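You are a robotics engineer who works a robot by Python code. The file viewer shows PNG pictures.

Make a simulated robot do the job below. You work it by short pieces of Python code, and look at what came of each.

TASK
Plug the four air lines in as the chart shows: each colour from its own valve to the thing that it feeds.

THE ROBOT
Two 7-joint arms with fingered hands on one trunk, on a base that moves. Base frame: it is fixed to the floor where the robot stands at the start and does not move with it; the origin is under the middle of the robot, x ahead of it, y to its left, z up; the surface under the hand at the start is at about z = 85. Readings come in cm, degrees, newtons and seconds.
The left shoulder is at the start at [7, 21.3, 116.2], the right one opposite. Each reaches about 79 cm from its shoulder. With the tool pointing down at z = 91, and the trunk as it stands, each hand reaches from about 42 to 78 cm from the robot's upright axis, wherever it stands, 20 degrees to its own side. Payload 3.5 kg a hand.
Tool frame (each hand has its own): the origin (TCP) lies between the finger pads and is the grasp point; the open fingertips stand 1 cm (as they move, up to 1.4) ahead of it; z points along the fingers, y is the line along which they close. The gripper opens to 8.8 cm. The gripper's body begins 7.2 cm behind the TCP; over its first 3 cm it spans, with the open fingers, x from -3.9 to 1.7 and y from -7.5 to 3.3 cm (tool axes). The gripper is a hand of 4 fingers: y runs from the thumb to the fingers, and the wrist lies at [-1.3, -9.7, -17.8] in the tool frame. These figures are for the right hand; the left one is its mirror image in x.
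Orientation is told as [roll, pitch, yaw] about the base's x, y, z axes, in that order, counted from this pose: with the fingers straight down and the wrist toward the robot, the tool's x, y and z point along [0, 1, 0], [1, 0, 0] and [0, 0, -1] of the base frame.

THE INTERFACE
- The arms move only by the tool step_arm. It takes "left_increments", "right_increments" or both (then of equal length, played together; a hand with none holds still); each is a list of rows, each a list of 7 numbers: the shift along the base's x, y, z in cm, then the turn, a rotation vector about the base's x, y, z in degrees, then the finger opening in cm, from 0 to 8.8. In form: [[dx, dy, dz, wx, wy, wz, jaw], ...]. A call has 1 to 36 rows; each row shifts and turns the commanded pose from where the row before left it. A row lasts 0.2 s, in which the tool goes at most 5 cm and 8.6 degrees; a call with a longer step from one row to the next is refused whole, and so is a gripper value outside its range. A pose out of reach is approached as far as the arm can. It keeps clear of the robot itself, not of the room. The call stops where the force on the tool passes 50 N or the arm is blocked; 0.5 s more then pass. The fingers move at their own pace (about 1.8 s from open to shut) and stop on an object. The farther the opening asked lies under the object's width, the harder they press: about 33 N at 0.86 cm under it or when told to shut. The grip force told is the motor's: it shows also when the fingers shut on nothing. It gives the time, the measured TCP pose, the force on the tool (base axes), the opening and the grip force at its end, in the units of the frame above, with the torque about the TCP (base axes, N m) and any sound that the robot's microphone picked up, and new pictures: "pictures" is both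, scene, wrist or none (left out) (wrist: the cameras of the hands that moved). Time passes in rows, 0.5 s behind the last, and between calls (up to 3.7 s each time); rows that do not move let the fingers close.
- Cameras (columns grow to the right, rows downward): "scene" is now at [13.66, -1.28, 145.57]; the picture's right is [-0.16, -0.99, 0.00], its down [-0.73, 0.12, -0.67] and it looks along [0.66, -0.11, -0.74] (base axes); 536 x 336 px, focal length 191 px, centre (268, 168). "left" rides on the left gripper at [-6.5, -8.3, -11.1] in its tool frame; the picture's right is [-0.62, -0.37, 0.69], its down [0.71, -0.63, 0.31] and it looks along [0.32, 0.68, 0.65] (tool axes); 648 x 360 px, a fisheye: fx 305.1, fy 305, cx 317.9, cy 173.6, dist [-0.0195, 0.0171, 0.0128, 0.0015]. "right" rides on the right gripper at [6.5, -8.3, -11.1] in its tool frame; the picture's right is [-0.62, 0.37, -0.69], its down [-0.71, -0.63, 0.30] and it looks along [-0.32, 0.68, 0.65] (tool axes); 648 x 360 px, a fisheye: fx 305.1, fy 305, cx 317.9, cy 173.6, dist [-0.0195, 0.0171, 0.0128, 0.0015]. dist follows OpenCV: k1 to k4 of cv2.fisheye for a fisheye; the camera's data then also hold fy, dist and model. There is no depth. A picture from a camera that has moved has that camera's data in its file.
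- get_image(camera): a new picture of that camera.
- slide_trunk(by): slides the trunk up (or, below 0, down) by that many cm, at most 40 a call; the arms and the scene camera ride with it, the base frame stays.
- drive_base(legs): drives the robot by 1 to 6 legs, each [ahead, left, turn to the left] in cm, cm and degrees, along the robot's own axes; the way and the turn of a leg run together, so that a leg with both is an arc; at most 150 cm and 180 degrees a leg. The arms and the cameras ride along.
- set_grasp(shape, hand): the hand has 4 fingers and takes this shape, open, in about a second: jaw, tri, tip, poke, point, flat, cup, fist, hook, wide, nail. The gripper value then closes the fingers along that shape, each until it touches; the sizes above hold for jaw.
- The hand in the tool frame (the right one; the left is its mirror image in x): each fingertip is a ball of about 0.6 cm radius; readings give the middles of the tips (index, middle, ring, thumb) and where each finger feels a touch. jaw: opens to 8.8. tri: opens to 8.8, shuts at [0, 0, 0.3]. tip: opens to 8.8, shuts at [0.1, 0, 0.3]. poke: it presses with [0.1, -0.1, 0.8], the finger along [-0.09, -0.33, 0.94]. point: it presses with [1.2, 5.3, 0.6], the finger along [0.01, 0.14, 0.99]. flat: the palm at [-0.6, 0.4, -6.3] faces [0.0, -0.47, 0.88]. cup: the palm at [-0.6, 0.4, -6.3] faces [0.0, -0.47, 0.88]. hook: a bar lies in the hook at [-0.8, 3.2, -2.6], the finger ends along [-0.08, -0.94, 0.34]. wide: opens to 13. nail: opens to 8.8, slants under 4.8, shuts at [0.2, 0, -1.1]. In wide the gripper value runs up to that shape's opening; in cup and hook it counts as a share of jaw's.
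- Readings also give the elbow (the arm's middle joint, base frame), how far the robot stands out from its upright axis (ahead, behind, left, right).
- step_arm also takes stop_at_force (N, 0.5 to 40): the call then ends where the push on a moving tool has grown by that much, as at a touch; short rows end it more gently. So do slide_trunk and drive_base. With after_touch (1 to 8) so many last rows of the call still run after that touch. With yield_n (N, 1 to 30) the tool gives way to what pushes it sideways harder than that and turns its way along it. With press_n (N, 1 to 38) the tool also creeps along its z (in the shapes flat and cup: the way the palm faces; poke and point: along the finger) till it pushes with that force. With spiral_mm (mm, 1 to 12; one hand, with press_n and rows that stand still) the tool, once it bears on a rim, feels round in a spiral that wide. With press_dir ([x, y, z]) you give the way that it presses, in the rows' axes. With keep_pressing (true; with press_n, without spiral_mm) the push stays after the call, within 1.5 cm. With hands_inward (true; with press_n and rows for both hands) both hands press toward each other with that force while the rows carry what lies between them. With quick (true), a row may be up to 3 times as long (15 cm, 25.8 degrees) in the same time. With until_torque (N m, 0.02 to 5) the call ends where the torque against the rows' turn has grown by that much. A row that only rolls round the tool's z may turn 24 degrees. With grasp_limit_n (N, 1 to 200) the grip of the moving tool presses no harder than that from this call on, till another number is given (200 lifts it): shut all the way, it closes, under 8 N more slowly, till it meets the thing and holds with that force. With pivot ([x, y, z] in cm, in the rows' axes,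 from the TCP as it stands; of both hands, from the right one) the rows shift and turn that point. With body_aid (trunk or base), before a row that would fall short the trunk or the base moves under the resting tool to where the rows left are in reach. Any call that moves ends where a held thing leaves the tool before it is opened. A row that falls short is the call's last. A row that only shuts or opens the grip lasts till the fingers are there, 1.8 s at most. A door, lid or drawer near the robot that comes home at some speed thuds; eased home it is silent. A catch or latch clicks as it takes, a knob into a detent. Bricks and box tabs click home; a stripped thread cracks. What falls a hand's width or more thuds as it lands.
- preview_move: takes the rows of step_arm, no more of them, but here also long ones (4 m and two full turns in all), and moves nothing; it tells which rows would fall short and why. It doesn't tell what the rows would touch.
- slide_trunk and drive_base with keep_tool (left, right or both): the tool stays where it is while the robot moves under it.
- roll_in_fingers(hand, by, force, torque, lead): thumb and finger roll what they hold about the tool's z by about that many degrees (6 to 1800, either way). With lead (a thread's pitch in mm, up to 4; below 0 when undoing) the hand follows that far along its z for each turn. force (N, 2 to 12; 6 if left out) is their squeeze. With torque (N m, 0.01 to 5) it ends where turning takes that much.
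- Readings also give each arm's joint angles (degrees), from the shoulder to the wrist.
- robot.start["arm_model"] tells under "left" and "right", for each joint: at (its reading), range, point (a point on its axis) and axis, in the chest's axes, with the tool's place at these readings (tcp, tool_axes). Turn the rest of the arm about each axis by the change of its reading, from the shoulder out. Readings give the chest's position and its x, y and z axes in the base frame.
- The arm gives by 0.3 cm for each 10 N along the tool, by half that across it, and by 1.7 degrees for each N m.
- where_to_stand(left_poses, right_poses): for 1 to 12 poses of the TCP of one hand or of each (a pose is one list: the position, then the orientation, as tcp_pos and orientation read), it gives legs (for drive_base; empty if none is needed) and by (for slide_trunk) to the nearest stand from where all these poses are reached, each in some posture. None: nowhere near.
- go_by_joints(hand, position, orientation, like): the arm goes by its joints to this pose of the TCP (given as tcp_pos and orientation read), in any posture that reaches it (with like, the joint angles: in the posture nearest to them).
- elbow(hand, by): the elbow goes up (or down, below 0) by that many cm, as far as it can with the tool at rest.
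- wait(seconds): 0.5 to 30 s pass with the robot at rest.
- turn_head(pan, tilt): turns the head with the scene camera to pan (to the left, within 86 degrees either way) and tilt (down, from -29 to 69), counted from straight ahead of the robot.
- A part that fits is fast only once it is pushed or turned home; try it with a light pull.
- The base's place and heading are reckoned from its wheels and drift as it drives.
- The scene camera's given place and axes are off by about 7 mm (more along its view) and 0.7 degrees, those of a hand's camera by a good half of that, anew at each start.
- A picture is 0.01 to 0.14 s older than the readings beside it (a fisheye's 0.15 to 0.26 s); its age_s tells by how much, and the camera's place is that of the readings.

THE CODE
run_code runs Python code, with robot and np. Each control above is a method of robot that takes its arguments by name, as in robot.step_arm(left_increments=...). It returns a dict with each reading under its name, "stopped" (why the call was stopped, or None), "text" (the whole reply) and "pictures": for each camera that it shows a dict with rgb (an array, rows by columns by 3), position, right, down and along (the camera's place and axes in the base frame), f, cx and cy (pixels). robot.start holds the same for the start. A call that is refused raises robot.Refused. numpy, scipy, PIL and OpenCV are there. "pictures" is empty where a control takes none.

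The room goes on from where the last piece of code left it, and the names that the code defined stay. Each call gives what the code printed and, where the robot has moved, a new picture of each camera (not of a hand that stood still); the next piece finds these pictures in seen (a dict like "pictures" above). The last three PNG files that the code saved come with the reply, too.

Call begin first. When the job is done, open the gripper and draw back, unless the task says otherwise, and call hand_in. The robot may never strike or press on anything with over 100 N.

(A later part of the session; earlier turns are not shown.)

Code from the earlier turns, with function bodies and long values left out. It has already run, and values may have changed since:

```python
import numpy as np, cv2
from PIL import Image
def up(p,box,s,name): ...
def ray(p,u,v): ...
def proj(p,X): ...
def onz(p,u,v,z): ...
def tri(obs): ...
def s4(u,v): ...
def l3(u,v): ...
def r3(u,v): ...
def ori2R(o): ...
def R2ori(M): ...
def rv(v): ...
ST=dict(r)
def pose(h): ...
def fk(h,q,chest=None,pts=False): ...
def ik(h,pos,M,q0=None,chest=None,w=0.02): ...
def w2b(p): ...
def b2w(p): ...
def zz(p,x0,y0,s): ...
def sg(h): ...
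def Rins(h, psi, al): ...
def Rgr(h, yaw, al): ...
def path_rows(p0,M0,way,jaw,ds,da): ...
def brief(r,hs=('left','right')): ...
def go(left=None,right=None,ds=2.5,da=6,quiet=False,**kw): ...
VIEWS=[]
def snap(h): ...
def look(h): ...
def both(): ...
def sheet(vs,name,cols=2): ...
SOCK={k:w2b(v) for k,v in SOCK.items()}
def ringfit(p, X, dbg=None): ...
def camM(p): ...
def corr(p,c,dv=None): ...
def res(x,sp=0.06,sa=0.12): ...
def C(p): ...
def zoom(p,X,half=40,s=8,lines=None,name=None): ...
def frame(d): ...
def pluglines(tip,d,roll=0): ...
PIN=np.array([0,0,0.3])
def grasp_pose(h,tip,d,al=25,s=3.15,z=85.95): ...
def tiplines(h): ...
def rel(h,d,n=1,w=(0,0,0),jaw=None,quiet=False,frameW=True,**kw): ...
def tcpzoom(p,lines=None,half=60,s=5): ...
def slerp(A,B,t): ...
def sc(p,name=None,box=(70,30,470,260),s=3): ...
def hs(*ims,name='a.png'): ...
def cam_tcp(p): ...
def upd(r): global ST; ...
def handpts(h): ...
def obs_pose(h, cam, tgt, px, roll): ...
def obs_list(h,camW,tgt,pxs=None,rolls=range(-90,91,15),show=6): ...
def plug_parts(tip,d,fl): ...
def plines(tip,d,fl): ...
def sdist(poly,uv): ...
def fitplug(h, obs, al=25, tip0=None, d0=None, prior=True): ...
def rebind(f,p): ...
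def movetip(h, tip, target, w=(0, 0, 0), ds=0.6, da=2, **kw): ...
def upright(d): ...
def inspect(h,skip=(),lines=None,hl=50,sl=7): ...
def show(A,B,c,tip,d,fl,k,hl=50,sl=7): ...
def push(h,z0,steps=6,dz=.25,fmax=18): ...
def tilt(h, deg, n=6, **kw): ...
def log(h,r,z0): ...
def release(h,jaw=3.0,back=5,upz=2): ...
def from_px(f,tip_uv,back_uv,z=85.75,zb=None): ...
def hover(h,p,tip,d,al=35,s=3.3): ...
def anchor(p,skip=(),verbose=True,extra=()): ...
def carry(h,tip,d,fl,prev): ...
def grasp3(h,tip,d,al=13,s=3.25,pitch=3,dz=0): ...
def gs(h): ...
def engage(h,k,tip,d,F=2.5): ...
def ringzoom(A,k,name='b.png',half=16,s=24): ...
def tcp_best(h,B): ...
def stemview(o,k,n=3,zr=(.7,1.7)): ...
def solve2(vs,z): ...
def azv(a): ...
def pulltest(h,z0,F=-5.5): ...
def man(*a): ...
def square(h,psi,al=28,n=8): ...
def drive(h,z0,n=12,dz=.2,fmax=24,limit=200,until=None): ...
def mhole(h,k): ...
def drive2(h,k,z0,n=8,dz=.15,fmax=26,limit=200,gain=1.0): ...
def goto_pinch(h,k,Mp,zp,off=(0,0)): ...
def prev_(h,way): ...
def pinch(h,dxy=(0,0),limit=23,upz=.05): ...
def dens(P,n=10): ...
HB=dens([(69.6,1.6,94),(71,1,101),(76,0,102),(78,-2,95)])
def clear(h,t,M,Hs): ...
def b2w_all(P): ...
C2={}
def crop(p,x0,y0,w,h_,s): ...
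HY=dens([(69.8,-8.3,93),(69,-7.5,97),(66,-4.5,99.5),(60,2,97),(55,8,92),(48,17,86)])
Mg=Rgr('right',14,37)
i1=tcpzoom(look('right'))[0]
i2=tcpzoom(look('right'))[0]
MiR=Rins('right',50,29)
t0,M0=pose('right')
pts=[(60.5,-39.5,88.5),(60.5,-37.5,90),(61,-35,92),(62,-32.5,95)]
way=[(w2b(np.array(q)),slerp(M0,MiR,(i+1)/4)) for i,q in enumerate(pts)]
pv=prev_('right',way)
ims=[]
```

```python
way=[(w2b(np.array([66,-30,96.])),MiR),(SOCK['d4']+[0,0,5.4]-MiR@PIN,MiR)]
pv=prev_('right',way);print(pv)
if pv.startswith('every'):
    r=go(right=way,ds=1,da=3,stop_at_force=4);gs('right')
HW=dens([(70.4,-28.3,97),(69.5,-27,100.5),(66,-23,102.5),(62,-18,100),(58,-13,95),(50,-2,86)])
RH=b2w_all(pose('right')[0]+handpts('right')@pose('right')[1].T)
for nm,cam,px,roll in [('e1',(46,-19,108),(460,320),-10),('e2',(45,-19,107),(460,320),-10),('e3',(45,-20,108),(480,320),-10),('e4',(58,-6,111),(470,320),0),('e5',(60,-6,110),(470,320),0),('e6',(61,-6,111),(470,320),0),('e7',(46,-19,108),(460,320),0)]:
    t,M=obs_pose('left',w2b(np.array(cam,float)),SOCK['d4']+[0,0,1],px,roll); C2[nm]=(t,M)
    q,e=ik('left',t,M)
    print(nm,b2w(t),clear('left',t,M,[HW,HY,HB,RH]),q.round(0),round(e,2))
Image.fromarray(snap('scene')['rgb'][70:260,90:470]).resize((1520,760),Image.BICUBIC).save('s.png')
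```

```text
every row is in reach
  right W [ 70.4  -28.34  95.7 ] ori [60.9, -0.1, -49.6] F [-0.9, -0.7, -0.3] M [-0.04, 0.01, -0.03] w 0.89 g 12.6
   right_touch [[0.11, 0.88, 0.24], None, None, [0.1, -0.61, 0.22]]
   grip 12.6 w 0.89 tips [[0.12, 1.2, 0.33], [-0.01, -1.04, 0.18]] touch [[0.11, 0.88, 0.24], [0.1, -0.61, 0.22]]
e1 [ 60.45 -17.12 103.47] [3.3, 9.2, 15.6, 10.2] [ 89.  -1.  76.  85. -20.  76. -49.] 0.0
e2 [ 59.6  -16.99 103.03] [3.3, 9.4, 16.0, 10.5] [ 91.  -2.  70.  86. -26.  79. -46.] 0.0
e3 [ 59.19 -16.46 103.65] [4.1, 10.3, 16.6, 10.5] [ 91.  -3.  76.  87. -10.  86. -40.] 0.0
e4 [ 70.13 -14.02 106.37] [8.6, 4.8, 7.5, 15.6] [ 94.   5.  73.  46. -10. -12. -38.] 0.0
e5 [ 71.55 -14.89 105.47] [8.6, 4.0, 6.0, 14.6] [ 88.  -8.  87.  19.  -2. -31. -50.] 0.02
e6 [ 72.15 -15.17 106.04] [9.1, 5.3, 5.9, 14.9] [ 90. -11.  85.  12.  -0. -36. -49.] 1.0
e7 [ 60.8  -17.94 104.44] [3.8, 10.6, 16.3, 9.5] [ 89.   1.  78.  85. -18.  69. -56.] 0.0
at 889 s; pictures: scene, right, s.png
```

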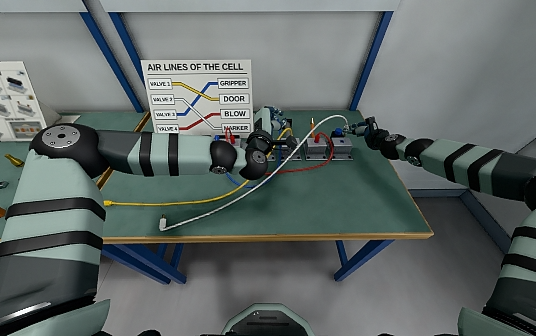

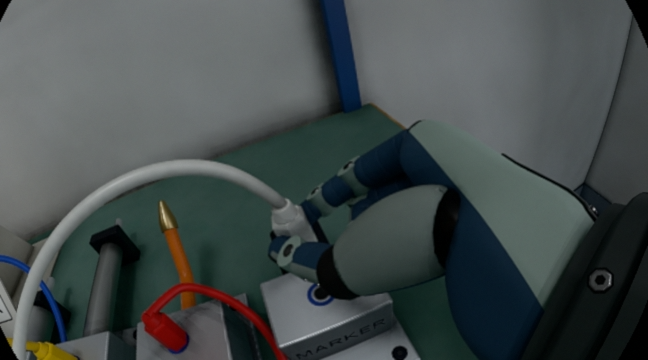

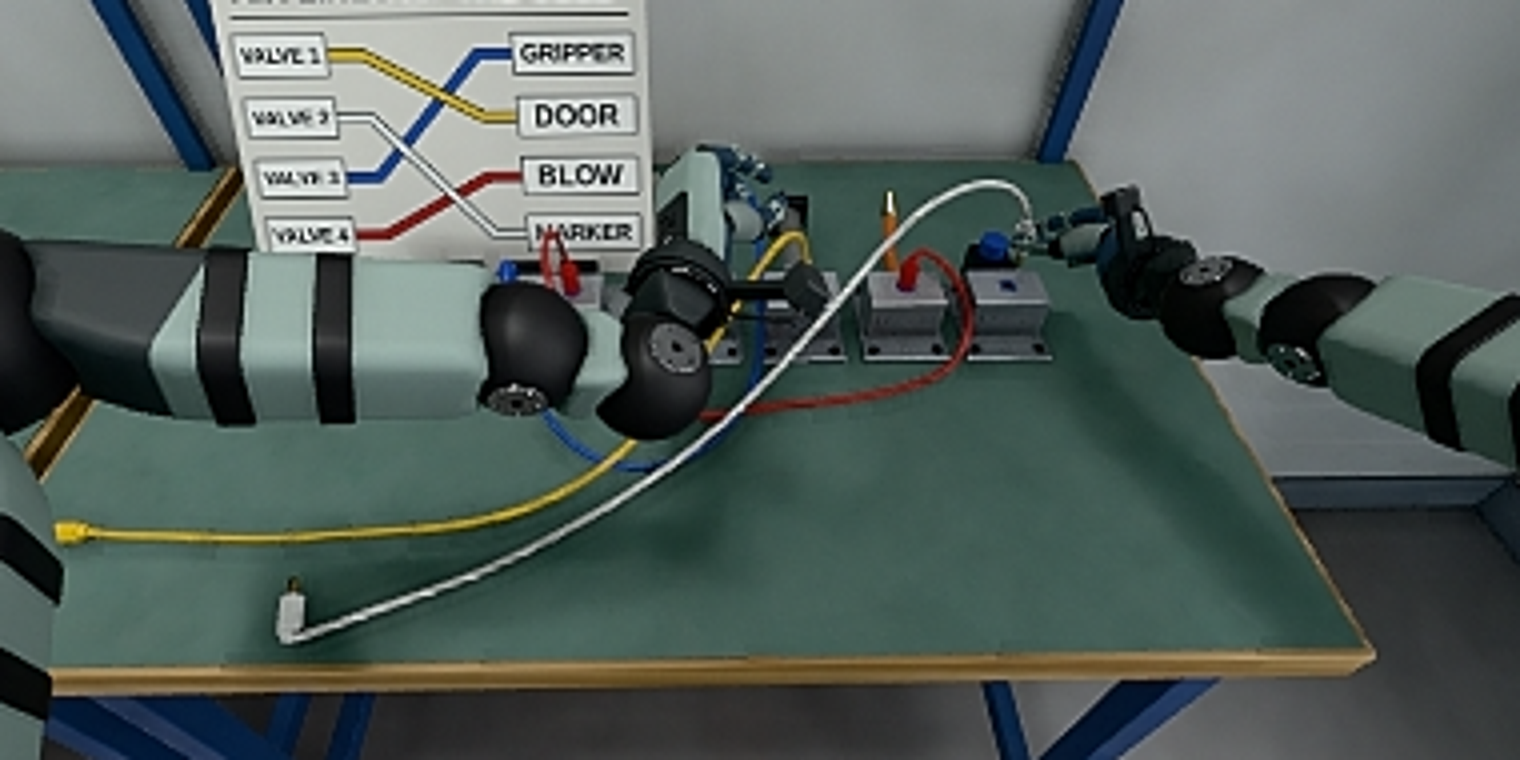

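```python
ps=VIEWS[-1]
def spx(u,v): return (90+(u+.5)/4-.5,70+(v+.5)/4-.5)
L0=onz(C(ps),*spx(520,555),85.4); P0=SOCK['d4']; print(b2w(L0))
nrm=np.cross(L0-P0,[0,0,1.])
HWn=[]
for uv in [(1027,205),(1000,184),(960,190),(910,220),(850,285),(780,368),(700,445),(600,510),(520,555)]:
    o,dv=ray(C(ps),*spx(*uv)); s=((P0-o)@nrm)/(dv@nrm); HWn.append(b2w(o+s*dv))
print(np.array(HWn)); HW=dens(HWn)
for nm,cam,px,roll in [('e1',(46,-19,108),(460,320),-10),('e3',(45,-20,109),(480,320),-10),('e8',(44,-22,109),(480,320),-10),('e9',(52,-10,111),(470,320),0),('e10',(53,-10,112),(470,320),0)]:
    t,M=obs_pose('left',w2b(np.array(cam,float)),SOCK['d4']+[0,0,1],px,roll); C2[nm]=(t,M)
    q,e=ik('left',t,M)
    print(nm,b2w(t),clear('left',t,M,[HW,HY,HB,RH]),q.round(0),round(e,2))
```

```text
[44.7  15.19 85.4 ]
[[ 69.69 -27.07 100.96]
 [ 67.39 -23.19 104.52]
 [ 65.06 -19.25 105.5 ]
 [ 62.65 -15.17 104.43]
 [ 60.1  -10.85 100.16]
 [ 56.98  -5.59  94.01]
 [ 53.11   0.97  88.78]
 [ 48.3    9.1   86.34]
 [ 44.7   15.19  85.4 ]]
e1 [ 60.45 -17.12 103.47] [0.7, 9.2, 15.6, 10.2] [ 89.  -1.  76.  85. -20.  76. -49.] 0.0
e3 [ 59.08 -16.43 104.32] [2.3, 10.7, 16.8, 10.2] [ 90.  -2.  80.  87. -10.  86. -44.] 0.0
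e8 [ 57.78 -17.3  104.41] [3.5, 12.5, 18.8, 9.4] [ 90.  -7.  81.  85.  -5.  93. -40.] 0.0
e9 [ 65.91 -14.37 106.48] [1.2, 8.3, 11.9, 13.8] [100.  12.  73.  78.  -4.  26. -37.] 0.0
e10 [ 66.66 -14.63 107.  ] [1.8, 8.4, 12.4, 13.7] [101.  11.  73.  74.  -1.  21. -35.] 0.0
at 889 s; pictures: none, as the robot has not moved
```

```python
for nm,cam,px,roll in [('e11',(42,-20,108),(480,320),-10),('e12',(47,-6,111),(470,320),0),('e13',(48,-7,112),(470,320),0),('e14',(41,-21,107),(480,320),-10)]:
    t,M=obs_pose('left',w2b(np.array(cam,float)),SOCK['d4']+[0,0,1],px,roll); C2[nm]=(t,M)
    q,e=ik('left',t,M)
    print(nm,b2w(t),clear('left',t,M,[HW,HY,HB,RH]),q.round(0),round(e,2))
print(b2w(pose('left')[0]))
t,M=C2['e12']
way=[(t+[0,0,1],M),(t,M)]
pv=prev_('left',way);print(pv)
if pv.startswith('every'):
    r=go(left=way,stop_at_force=5)
    A,B,f1,f2,c=inspect('right',hl=25,sl=14)
```

```text
e11 [ 56.25 -16.07 104.21] [4.8, 12.6, 19.0, 11.0] [ 94.  -4.  76.  93.  -1.  95. -29.] 0.0
e12 [ 61.28 -10.34 107.82] [4.9, 9.8, 12.2, 16.4] [102.  23.  68.  96. -17.  37. -43.] 0.0
e13 [ 62.18 -11.23 108.25] [4.5, 10.2, 12.6, 15.7] [103.  21.  70.  93. -10.  35. -38.] 0.0
e14 [ 55.2  -16.52 103.66] [5.6, 13.6, 20.2, 11.0] [ 93.  -7.  75.  91.   4.  99. -23.] 0.0
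[ 60.36  -3.76 107.48]
every row is in reach
  left W [ 61.19 -10.2  107.68] ori [-56.6, -41.2, -4.0] F [-0.9, 0.2, 0.1] M [0.02, -0.04, -0.02] w 0.91 g 0.1
   right_touch [[0.13, 0.79, 0.29], None, None, [0.24, -0.76, 0.23]]
anchor left [('d4', [1.4, 0.8], 0.46)] corr [ 0.12  0.03  0.04 -0.01 -0.09  0.1 ]
anchor right [] corr [0. 0. 0. 0. 0. 0.]
at 894 s; pictures: scene, left, a.png
```

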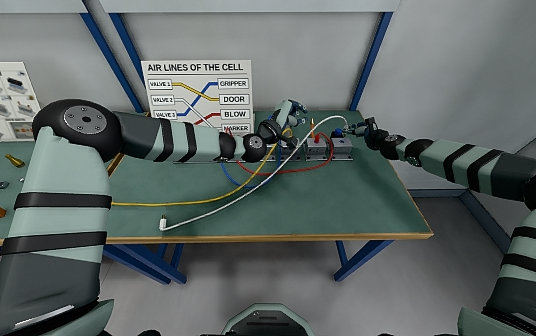

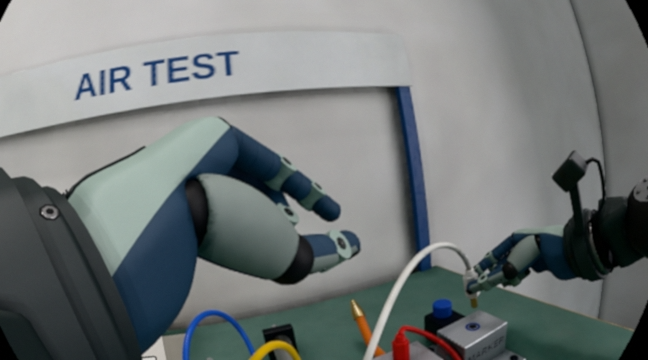

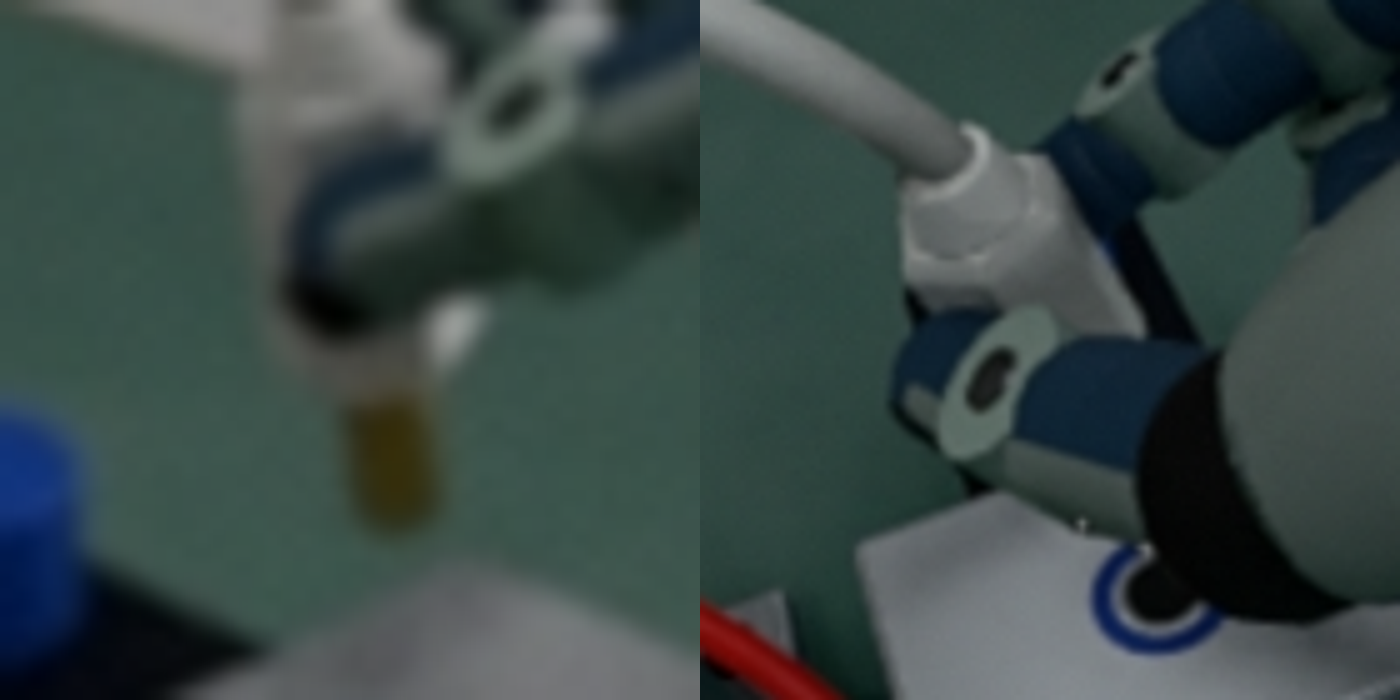

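```python
tip,d,fl=fitplug('right',[(f1,'tip',400,515),(f1,'hex',236,115),(f1,'hex',272,350),(f1,'hex',486,312),(f1,'stem',349,460),(f1,'stem',438,460),(f2,'hex',348,170),(f2,'hex',443,325),(f2,'hex',204,262),(f2,'col',243,160)],al=22)
show(A,B,c,tip,d,fl,'d4',hl=35,sl=10)
```

```text
tip W [ 70.45 -28.53  92.73] dir W [-0.07 -0.14 -0.99] tilt 8.7 | tool tip [-2.65  0.14  1.35] dir [-0.94  0.03  0.35] sd [0.06 0.05 0.05 0.02 0.01]
  res [ 0.5  0.6 -0.1 -0.6 -1.4 -1.  -0.4  1.1 -0.3  0.3  0.4  1.3 -0.3  0.1  0.   0.6]
tip-socket W [ 0.03 -0.23  2.54]
at 894 s; pictures: a.png
```

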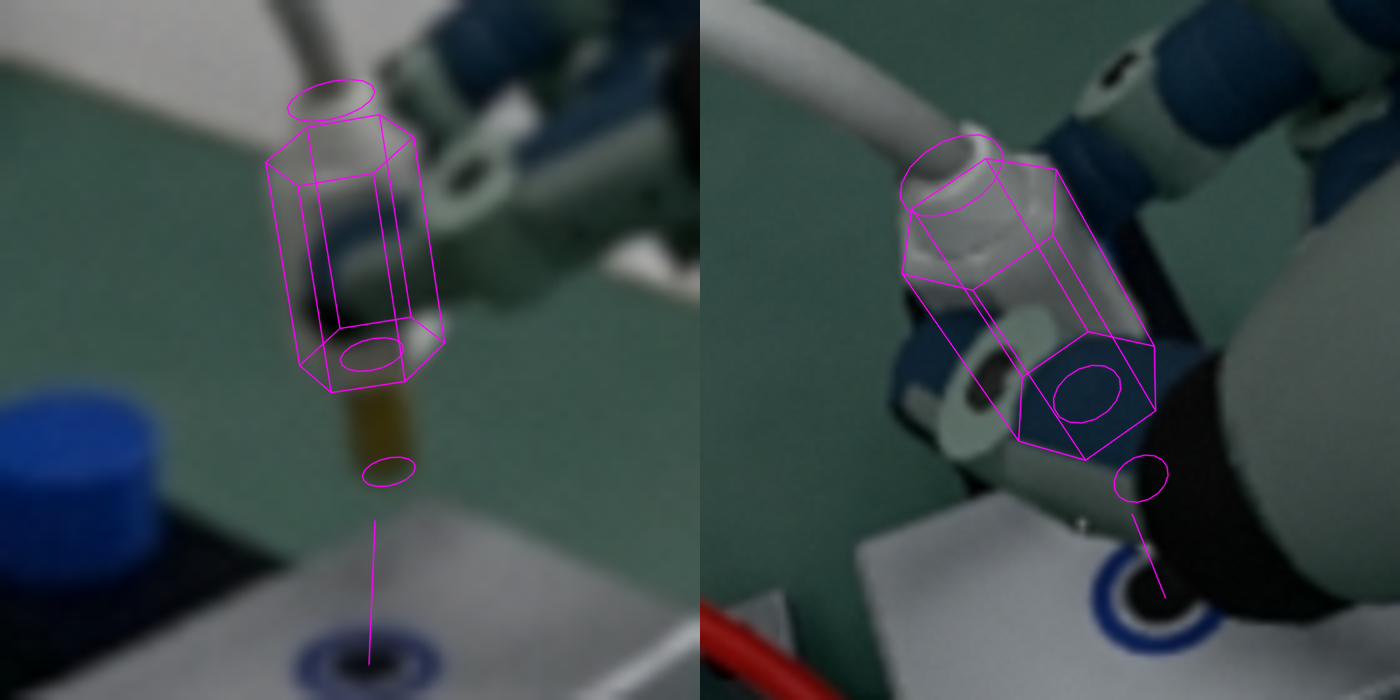

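```python
r=movetip('right',tip,SOCK['d4']+[0,0,.75],upright(d),stop_at_force=4); upd(robot.wait(seconds=.5))
vb=stemview('left','d4',zr=(.9,1.7))
OLB=pose('left'); t,M=C2['e11']
mid=(w2b(np.array([56.5,-12,108.])),slerp(OLB[1],M,.5))
wayA=[mid,(t+[0,0,1.5],M),(t,M)]
pv=prev_('left',wayA);print(pv)
r=go(left=wayA,stop_at_force=5);upd(robot.wait(seconds=.5))
va=stemview('left','d4',zr=(.9,1.7))
e,s_=solve2([va,vb],.75)
hs(va['im'],vb['im'])
```

```text
right W [ 70.06 -28.66  93.92] ori [69.5, 1.9, -49.4] F [-0.1, 0.7, -0.6] M [-0.04, -0.02, -0.01] w 0.95 g 12.3
   right_touch [[0.12, 0.79, 0.35], None, None, [0.17, -0.75, 0.31]]
 view az -44 el 32 ring 0.18 1.24 stem at z=0.9 0.065 lean 0.9
every row is in reach
  left W [ 56.48 -16.25 104.19] ori [-64.3, -36.2, 34.9] F [-0.5, 0.0, 0.5] M [-0.01, 0.01, -0.01] w 0.91 g 0.0
   right_touch [[0.03, 0.79, 0.3], None, None, [0.12, -0.7, 0.33]]
 view az -16 el 31 ring -0.004 1.35 stem at z=0.9 0.228 lean -5.1
tip offset W [ 0.25 -0.32] top leans W (deg) [-9.9  8.2]
at 901 s; pictures: scene, right, left, a.png
```

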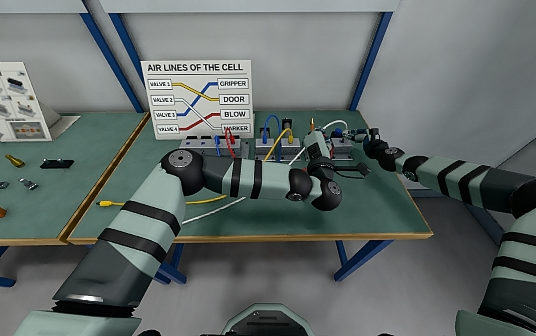

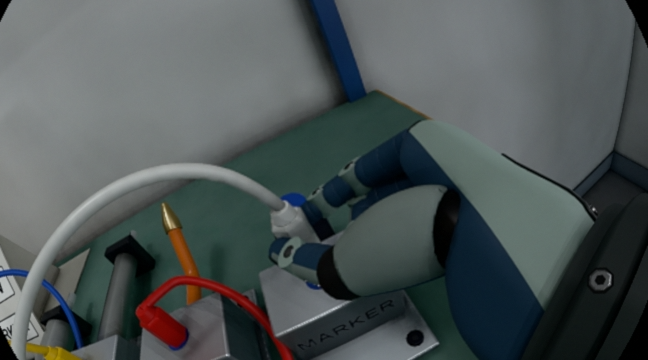

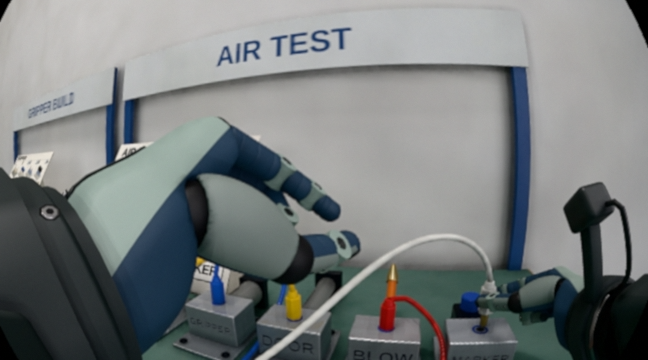

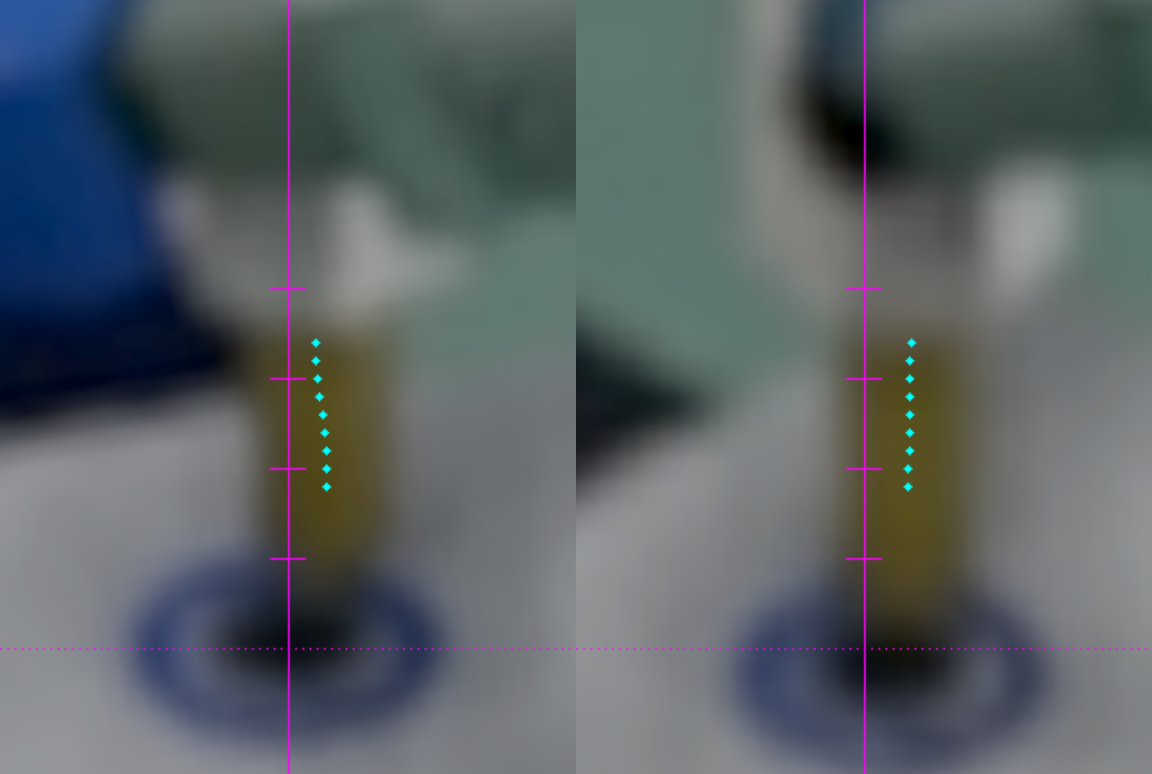

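```python
e=man((va,288,325),(vb,890,904))
rel('right',[-e[0],-e[1],-.25],4,stop_at_force=3);upd(robot.wait(seconds=.5))
va=stemview('left','d4',zr=(.6,1.3))
OLA=pose('left')
r=go(left=[(OLA[0]+[0,0,1.5],OLA[1]),mid,OLB],stop_at_force=5,quiet=True);upd(robot.wait(seconds=.5))
vb=stemview('left','d4',zr=(.6,1.3))
e,s_=solve2([va,vb],.35)
hs(va['im'],vb['im'])
```

```text
offset W [ 0.16 -0.26]
  right W [ 69.82 -28.4   93.81] ori [69.5, 1.9, -49.4] F [0.4, 1.1, -1.4] M [-0.05, -0.01, -0.01] w 0.96 g 12.0
   right_touch [[-0.03, 0.85, 0.3], None, None, [0.08, -0.73, 0.31]]
 view az -16 el 31 ring 0.155 1.3 stem at z=0.6 0.039 lean -3.2
 view az -44 el 32 ring 0.044 1.21 stem at z=0.6 0.15 lean 1.3
tip offset W [-0.22  0.01] top leans W (deg) [-7.7  5.6]
at 908 s; pictures: scene, left, a.png
```

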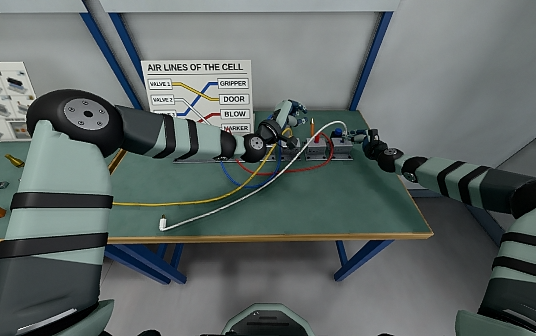

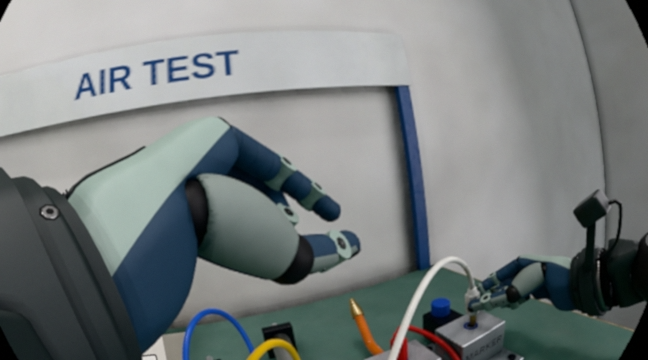

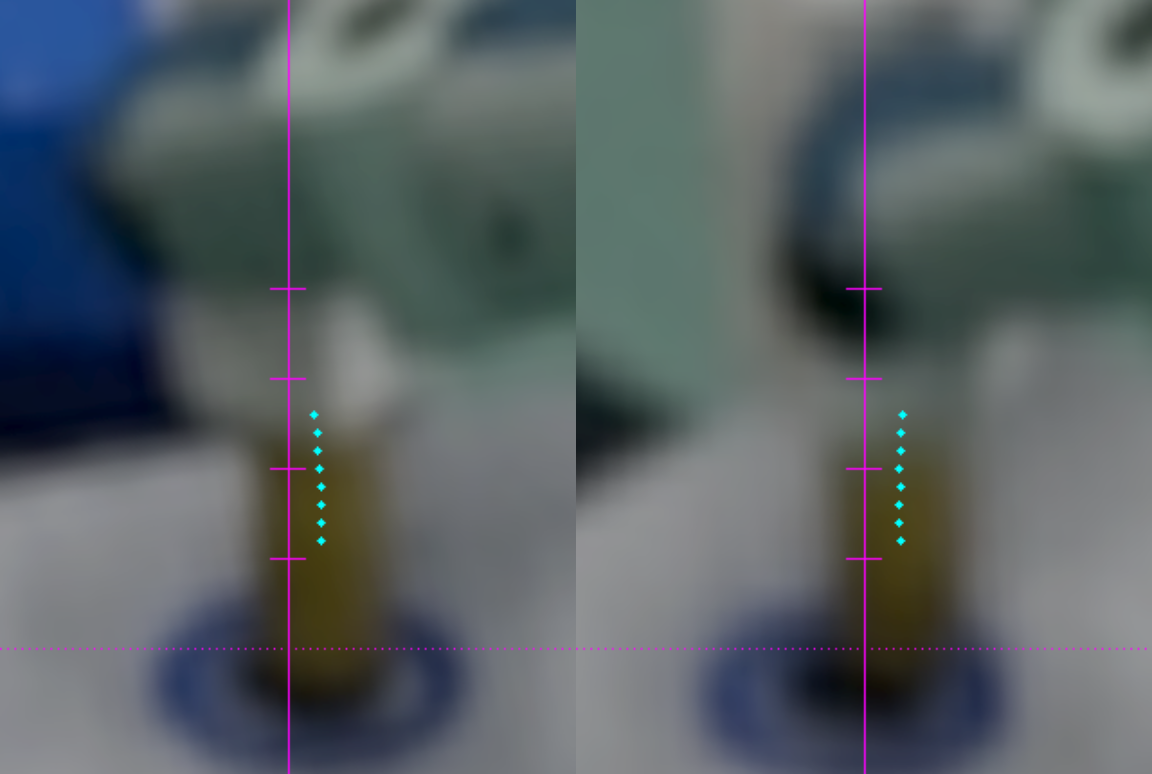

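```python
R1=snap('right'); v1_=stemview('left','d4',zr=(.6,1.2)); upd(robot.wait(seconds=4)); v2_=stemview('left','d4',zr=(.6,1.2)); R2=snap('right'); gs('right'); print(b2w(pose('right')[0]))
hs(v1_['im'],v2_['im'])
Image.fromarray(np.hstack([crop(x,240,170,100,100,5) for x in (B,R1,R2)])).save('b.png')
```

```text
view az -44 el 32 ring 0.049 1.19 stem at z=0.6 0.153 lean 1.5
 view az -44 el 32 ring 0.114 1.23 stem at z=0.6 0.133 lean -2.2
   grip 13.2 w 0.96 tips [[-0.03, 1.08, 0.34], [0.02, -1.07, 0.23]] touch [[-0.03, 0.84, 0.24], [0.11, -0.74, 0.3]]
[ 70.03 -28.46  93.61]
at 912 s; pictures: scene, a.png, b.png
```

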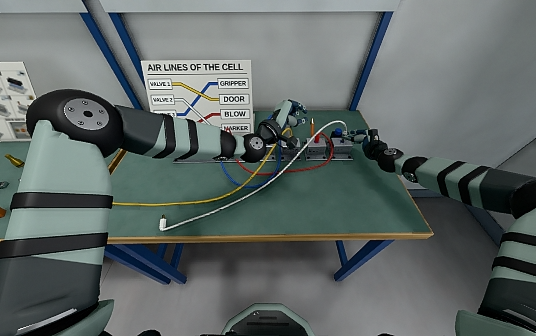

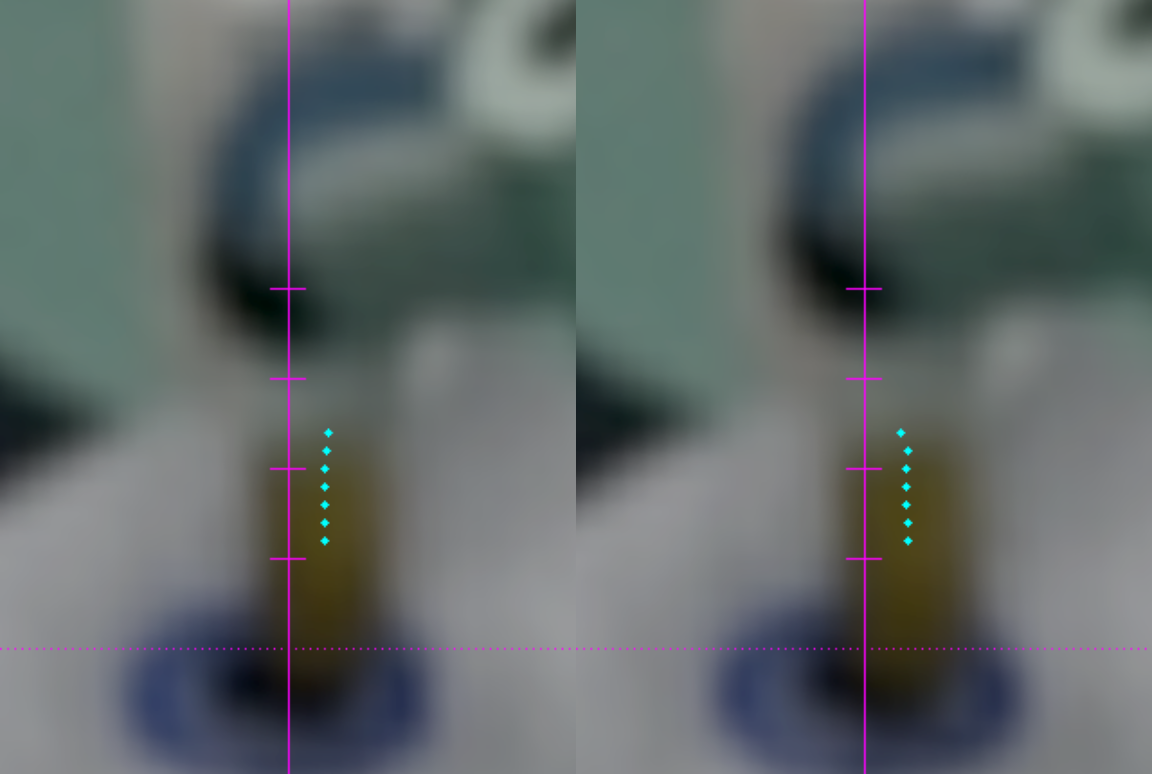

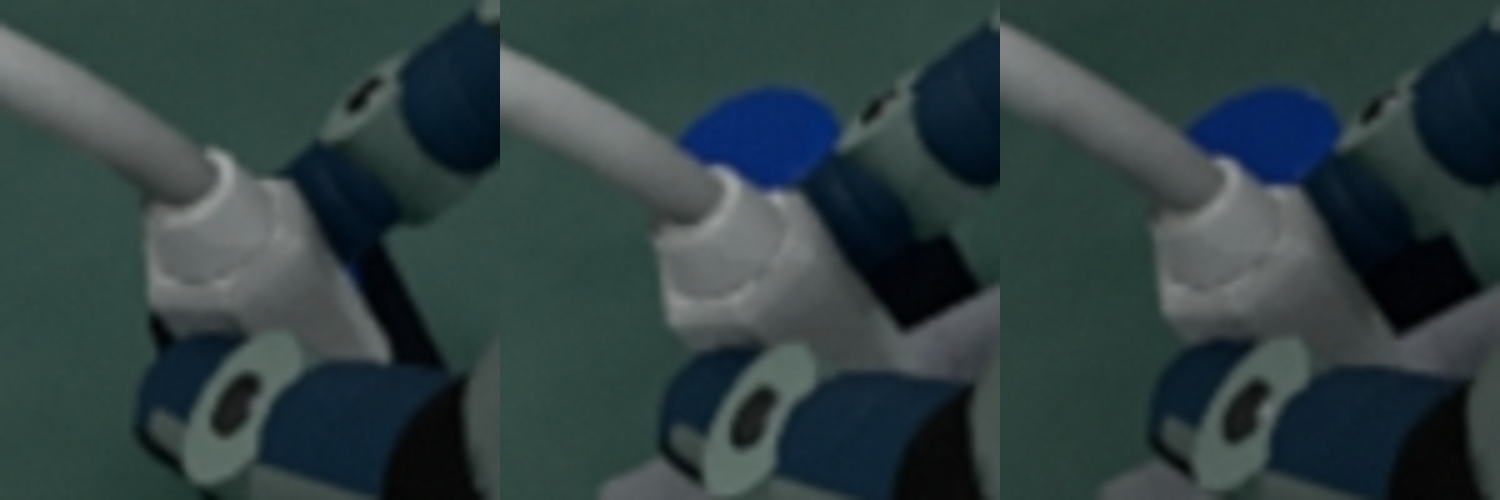

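```python
rel('right',[.17,.12,0],3,quiet=True);upd(robot.wait(seconds=.5))
vb=stemview('left','d4',zr=(.6,1.2))
r=go(left=[mid,(OLA[0]+[0,0,1.5],OLA[1]),OLA],ds=3,da=7,stop_at_force=5,quiet=True);upd(robot.wait(seconds=.5))
va=stemview('left','d4',zr=(.6,1.2))
e,s_=solve2([va,vb],.35);gs('right')
hs(va['im'],vb['im'])
```

```text
view az -44 el 32 ring 0.051 1.22 stem at z=0.6 0.027 lean -0.9
 view az -17 el 31 ring 0.093 1.21 stem at z=0.6 -0.05 lean 5.0
tip offset W [-0.18  0.13] top leans W (deg) [ 9.9 -8.2]
   grip 12.5 w 0.96 tips [[-0.03, 1.08, 0.34], [0.02, -1.07, 0.23]] touch [[-0.08, 0.8, 0.3], [0.07, -0.71, 0.26]]
at 919 s; pictures: scene, left, a.png
```

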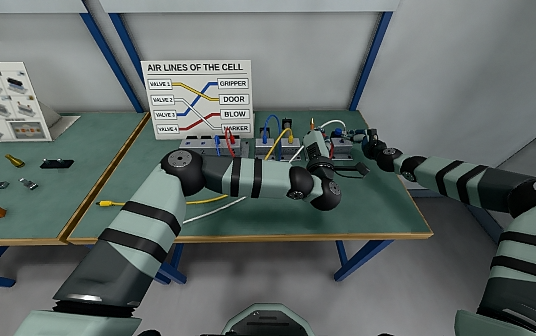

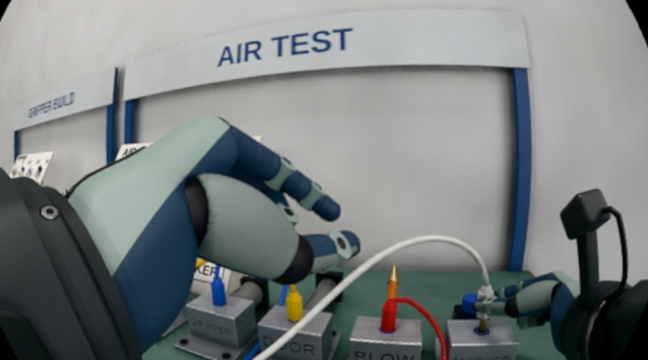

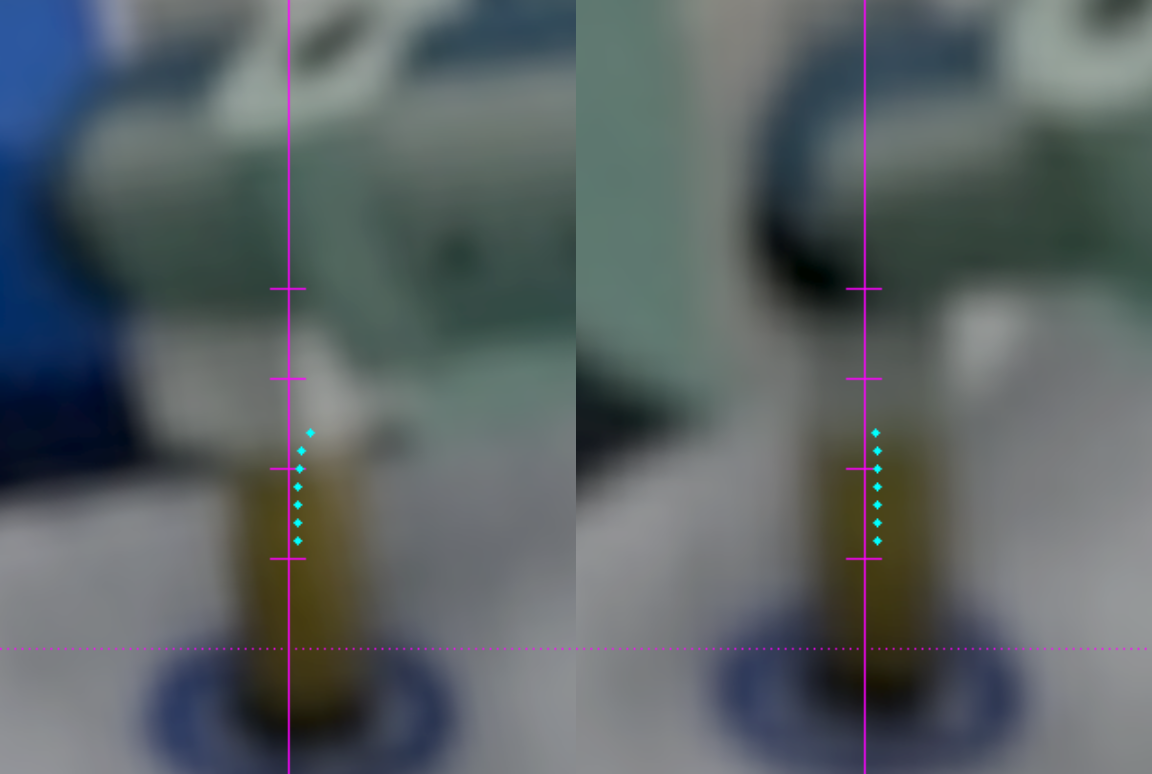

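```python
zs=pose('right')[0][2]; z0=zs-.3
r=rel('right',[.04,-.01,-1.2],12,stop_at_force=3);log('right',r,z0)
upd(robot.wait(seconds=.5));log('right',ST,z0)
va=stemview('left','d4',zr=(.3,.6))
hs(va['im'])
```

```text
right W [ 70.25 -28.09  93.21] ori [69.5, 1.9, -49.4] F [0.7, -0.4, 1.5] M [-0.05, -0.03, -0.05] w 0.93 g 18.8
  STOPPED stopped in row 8 (right hand): the force on the tool changed by as much as was asked; the commanded pose now lies on the row's line, as far along as the tool got
   right_touch [[0.02, 0.84, 0.31], None, None, [-0.01, -0.62, 0.19]]
W [ 70.25 -28.09  93.21] depth 0.13 F [ 0.8 -0.3  1.5] M [-0.04 -0.04 -0.05] g 18.8  [-0.03, 1.08, 0.34] [0.07, -1.0, 0.13] [] stopped in row 8 (right hand): the force on the tool changed by as much as was asked; the commanded pose now lies on the row's line, as far along as the tool got
W [ 69.97 -28.23  93.2 ] depth 0.14 F [ 0.8 -0.1  2.3] M [-0.04 -0.06  0.  ] g 13.0  [-0.03, 1.08, 0.34] [-0.08, -1.09, 0.19] [] 
 view az -17 el 31 ring 0.053 1.27 stem at z=0.3 0.065 lean -6.5
at 922 s; pictures: scene, right, a.png
```

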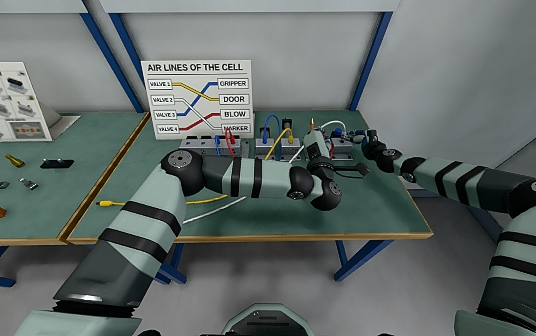

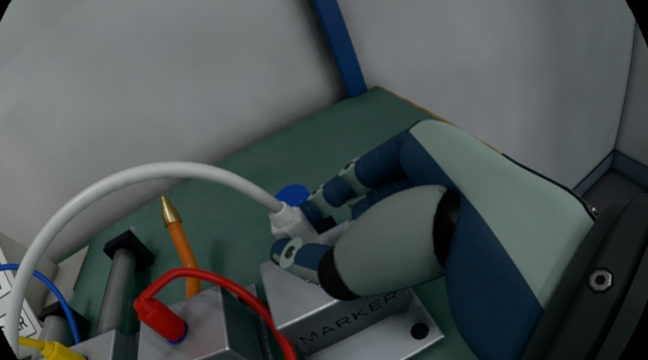

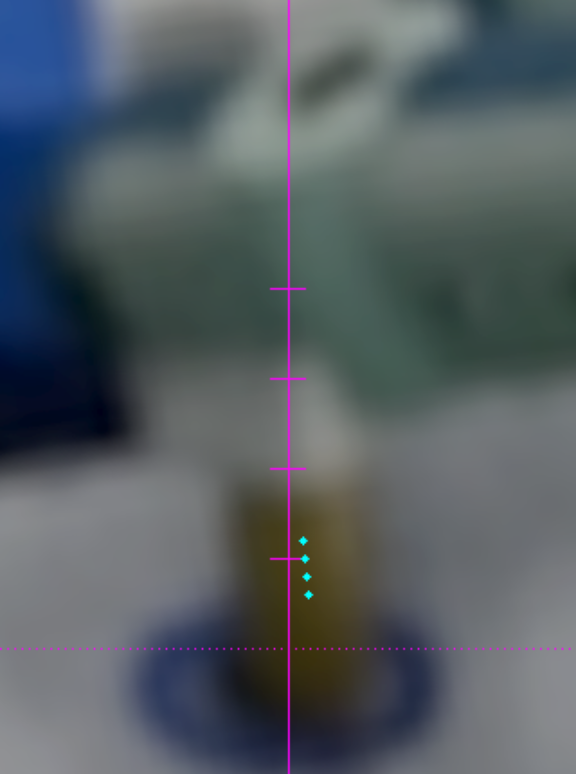

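```python
rel('right',[0,0,.32],3,quiet=True);upd(robot.wait(seconds=1));log('right',ST,z0)
va=stemview('left','d4',zr=(.5,1.0))
r=go(left=[(OLA[0]+[0,0,1.5],OLA[1]),mid,OLB],ds=3,da=7,stop_at_force=5,quiet=True);upd(robot.wait(seconds=.5))
vb=stemview('left','d4',zr=(.5,1.0))
e,s_=solve2([va,vb],.25);gs('right')
hs(va['im'],vb['im'])
```

```text
W [ 70.12 -28.35  93.56] depth -0.22 F [0.7 0.5 0.1] M [-0.05 -0.02  0.  ] g 13.0  [-0.03, 1.08, 0.34] [-0.05, -1.06, 0.2] [] 
 view az -17 el 31 ring 0.12 1.31 stem at z=0.5 0.133 lean -6.1
 view az -44 el 32 ring nan nan stem at z=0.5 nan lean -2.8
tip offset W [nan nan] top leans W (deg) [-3.9  7.5]
   grip 12.4 w 1.01 tips [[-0.03, 1.08, 0.34], [-0.04, -1.16, 0.15]] touch [[-0.01, 0.76, 0.23], [-0.09, -0.75, 0.19]]
at 930 s; pictures: scene, left, a.png
```

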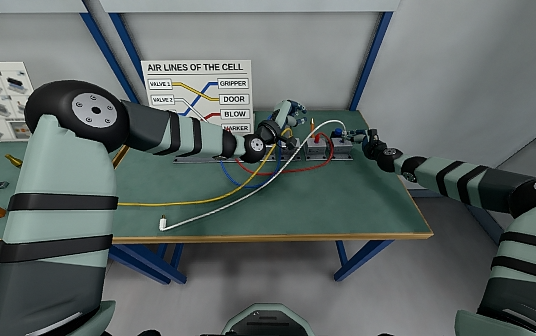

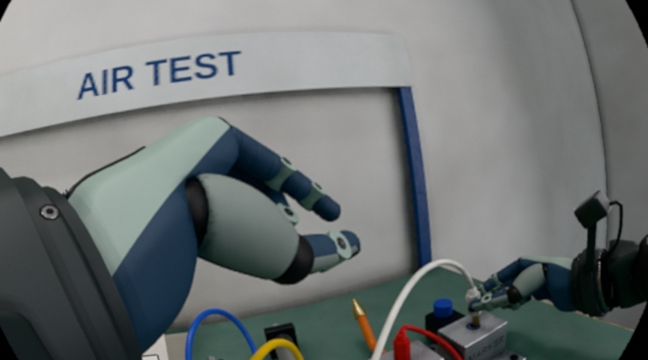

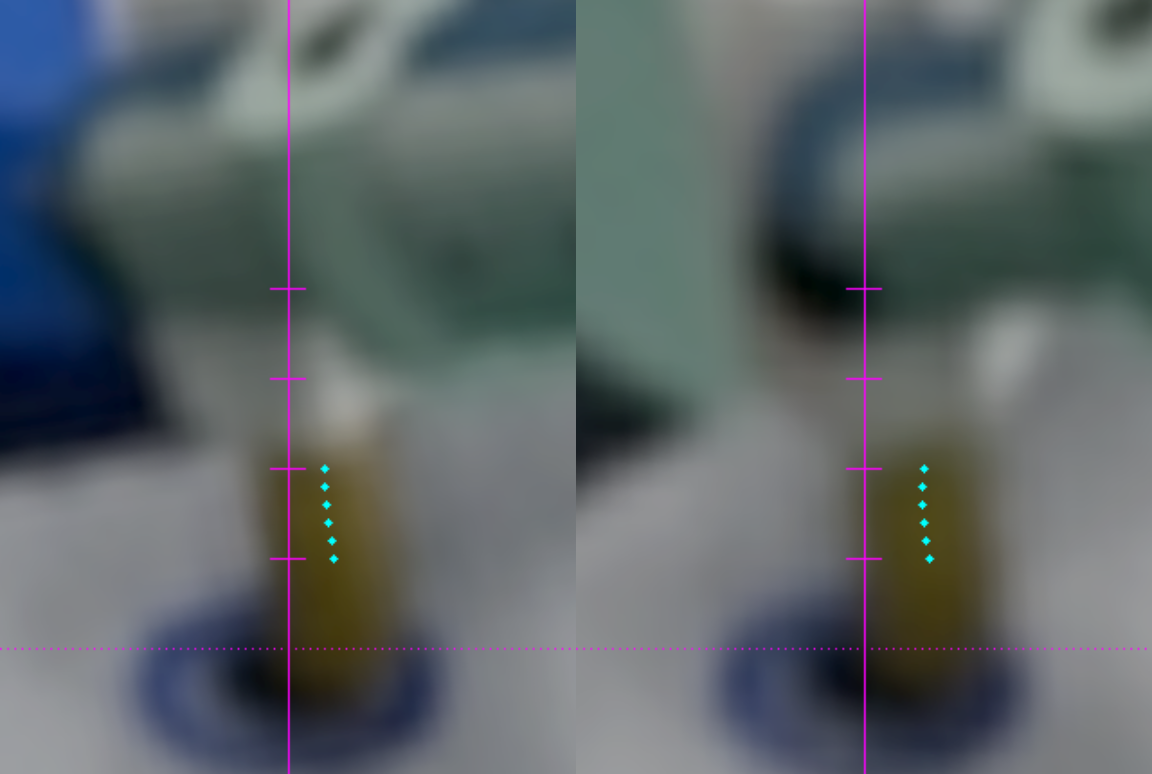

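```python
ps=C(snap('scene')); pl=vb['A']
Lp=dens([(472,283),(466,270),(455,263),(440,262),(420,272),(400,297),(385,328),(377,355)],30)
Sp=dens([(345,128),(338,121),(328,121),(316,129),(303,146),(285,166),(262,183)],4)
out=[]
for uv in Sp[::2]:
    o,dv=ray(ps,*uv); ss_=np.arange(60,100,.1); X=o+ss_[:,None]*dv; X=X[(X[:,2]>85)&(X[:,2]<108)]
    D=np.linalg.norm(proj(pl,X)[:,None]-Lp[None],axis=2).min(1); i=D.argmin(); out.append(np.r_[b2w(X[i]),D[i]])
print(np.round(out,1))
r=rel('right',[0,0,0],3,grasp_limit_n=34,quiet=True);gs('right')
upd(robot.wait(seconds=1));gs('right')
vb=stemview('left','d4',zr=(.5,1.0)); hs(vb['im'])
```

```text
[[ 71.8 -28.6  96.5   0.2]
 [ 72.2 -26.5  98.3   0.1]
 [ 74.4 -26.3  97.7   0.1]
 [ 83.9 -27.5  91.2   0.9]
 [ 88.1 -27.6  88.4   5.4]
 [ 72.7 -19.5  96.6   4.3]
 [ 67.  -16.5  99.7   3.5]
 [ 66.7 -14.2  94.9   0.1]
 [ 60.4 -11.5  97.9  23.8]
 [ 66.9  -9.3  85.   97.3]
 [ 63.3  -6.7  85.  137.5]
 [ 57.7  -0.8  85.  239.9]]
   grip 15.0 w 0.94 tips [[0.83, 0.95, 0.29], [-0.31, -0.78, 0.16]] touch [[0.76, 0.75, 0.26], [-0.09, -0.42, 0.25]]
   grip 15.3 w 0.93 tips [[0.05, 1.1, 0.32], [0.49, -0.99, 0.2]] touch [[0.17, 0.77, 0.29], [0.45, -0.58, 0.25]]
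 view az -44 el 32 ring nan nan stem at z=0.5 nan lean -11.0
at 932 s; pictures: scene, a.png
```

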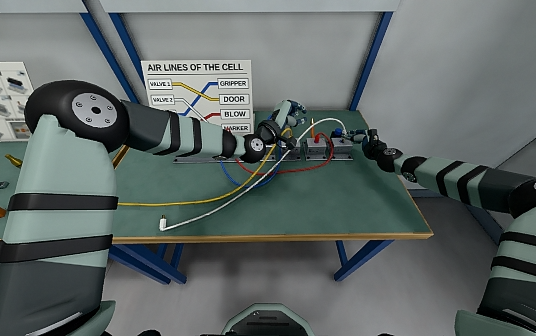

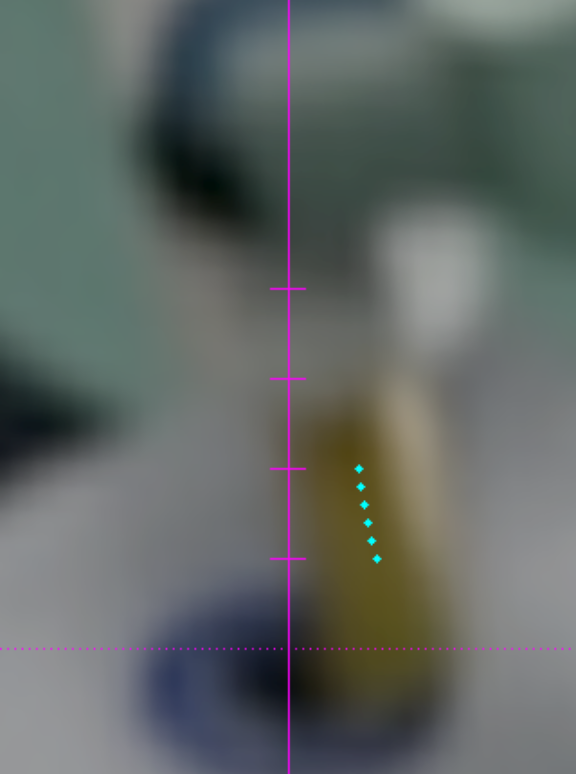

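```python
r=rel('right',[0,0,.6],3,grasp_limit_n=26,quiet=True);gs('right')
upd(robot.wait(seconds=1));gs('right');print(ST['right_fingertips'])
A,B,f1,f2,c=inspect('right',hl=25,sl=14)
```

```text
grip 11.2 w 0.92 tips [[0.05, 1.1, 0.32], [0.07, -1.12, 0.28]] touch [[-0.05, 0.77, 0.28], [-0.07, -0.6, 0.26]]
   grip 11.4 w 0.84 tips [[0.01, 1.08, 0.39], [-0.04, -1.15, 0.36]] touch [[0.04, 0.83, 0.24], [0.02, -0.68, 0.36]]
[[0.01, 1.08, 0.39], [-0.7, -0.18, -4.93], [-2.05, -0.31, -5.51], [-0.04, -1.15, 0.36]]
anchor left [('d4', [0.6, 1.4], 0.43)] corr [ 0.07 -0.01  0.09 -0.08 -0.08  0.06]
anchor right [] corr [0. 0. 0. 0. 0. 0.]
at 935 s; pictures: scene, right, a.png
```

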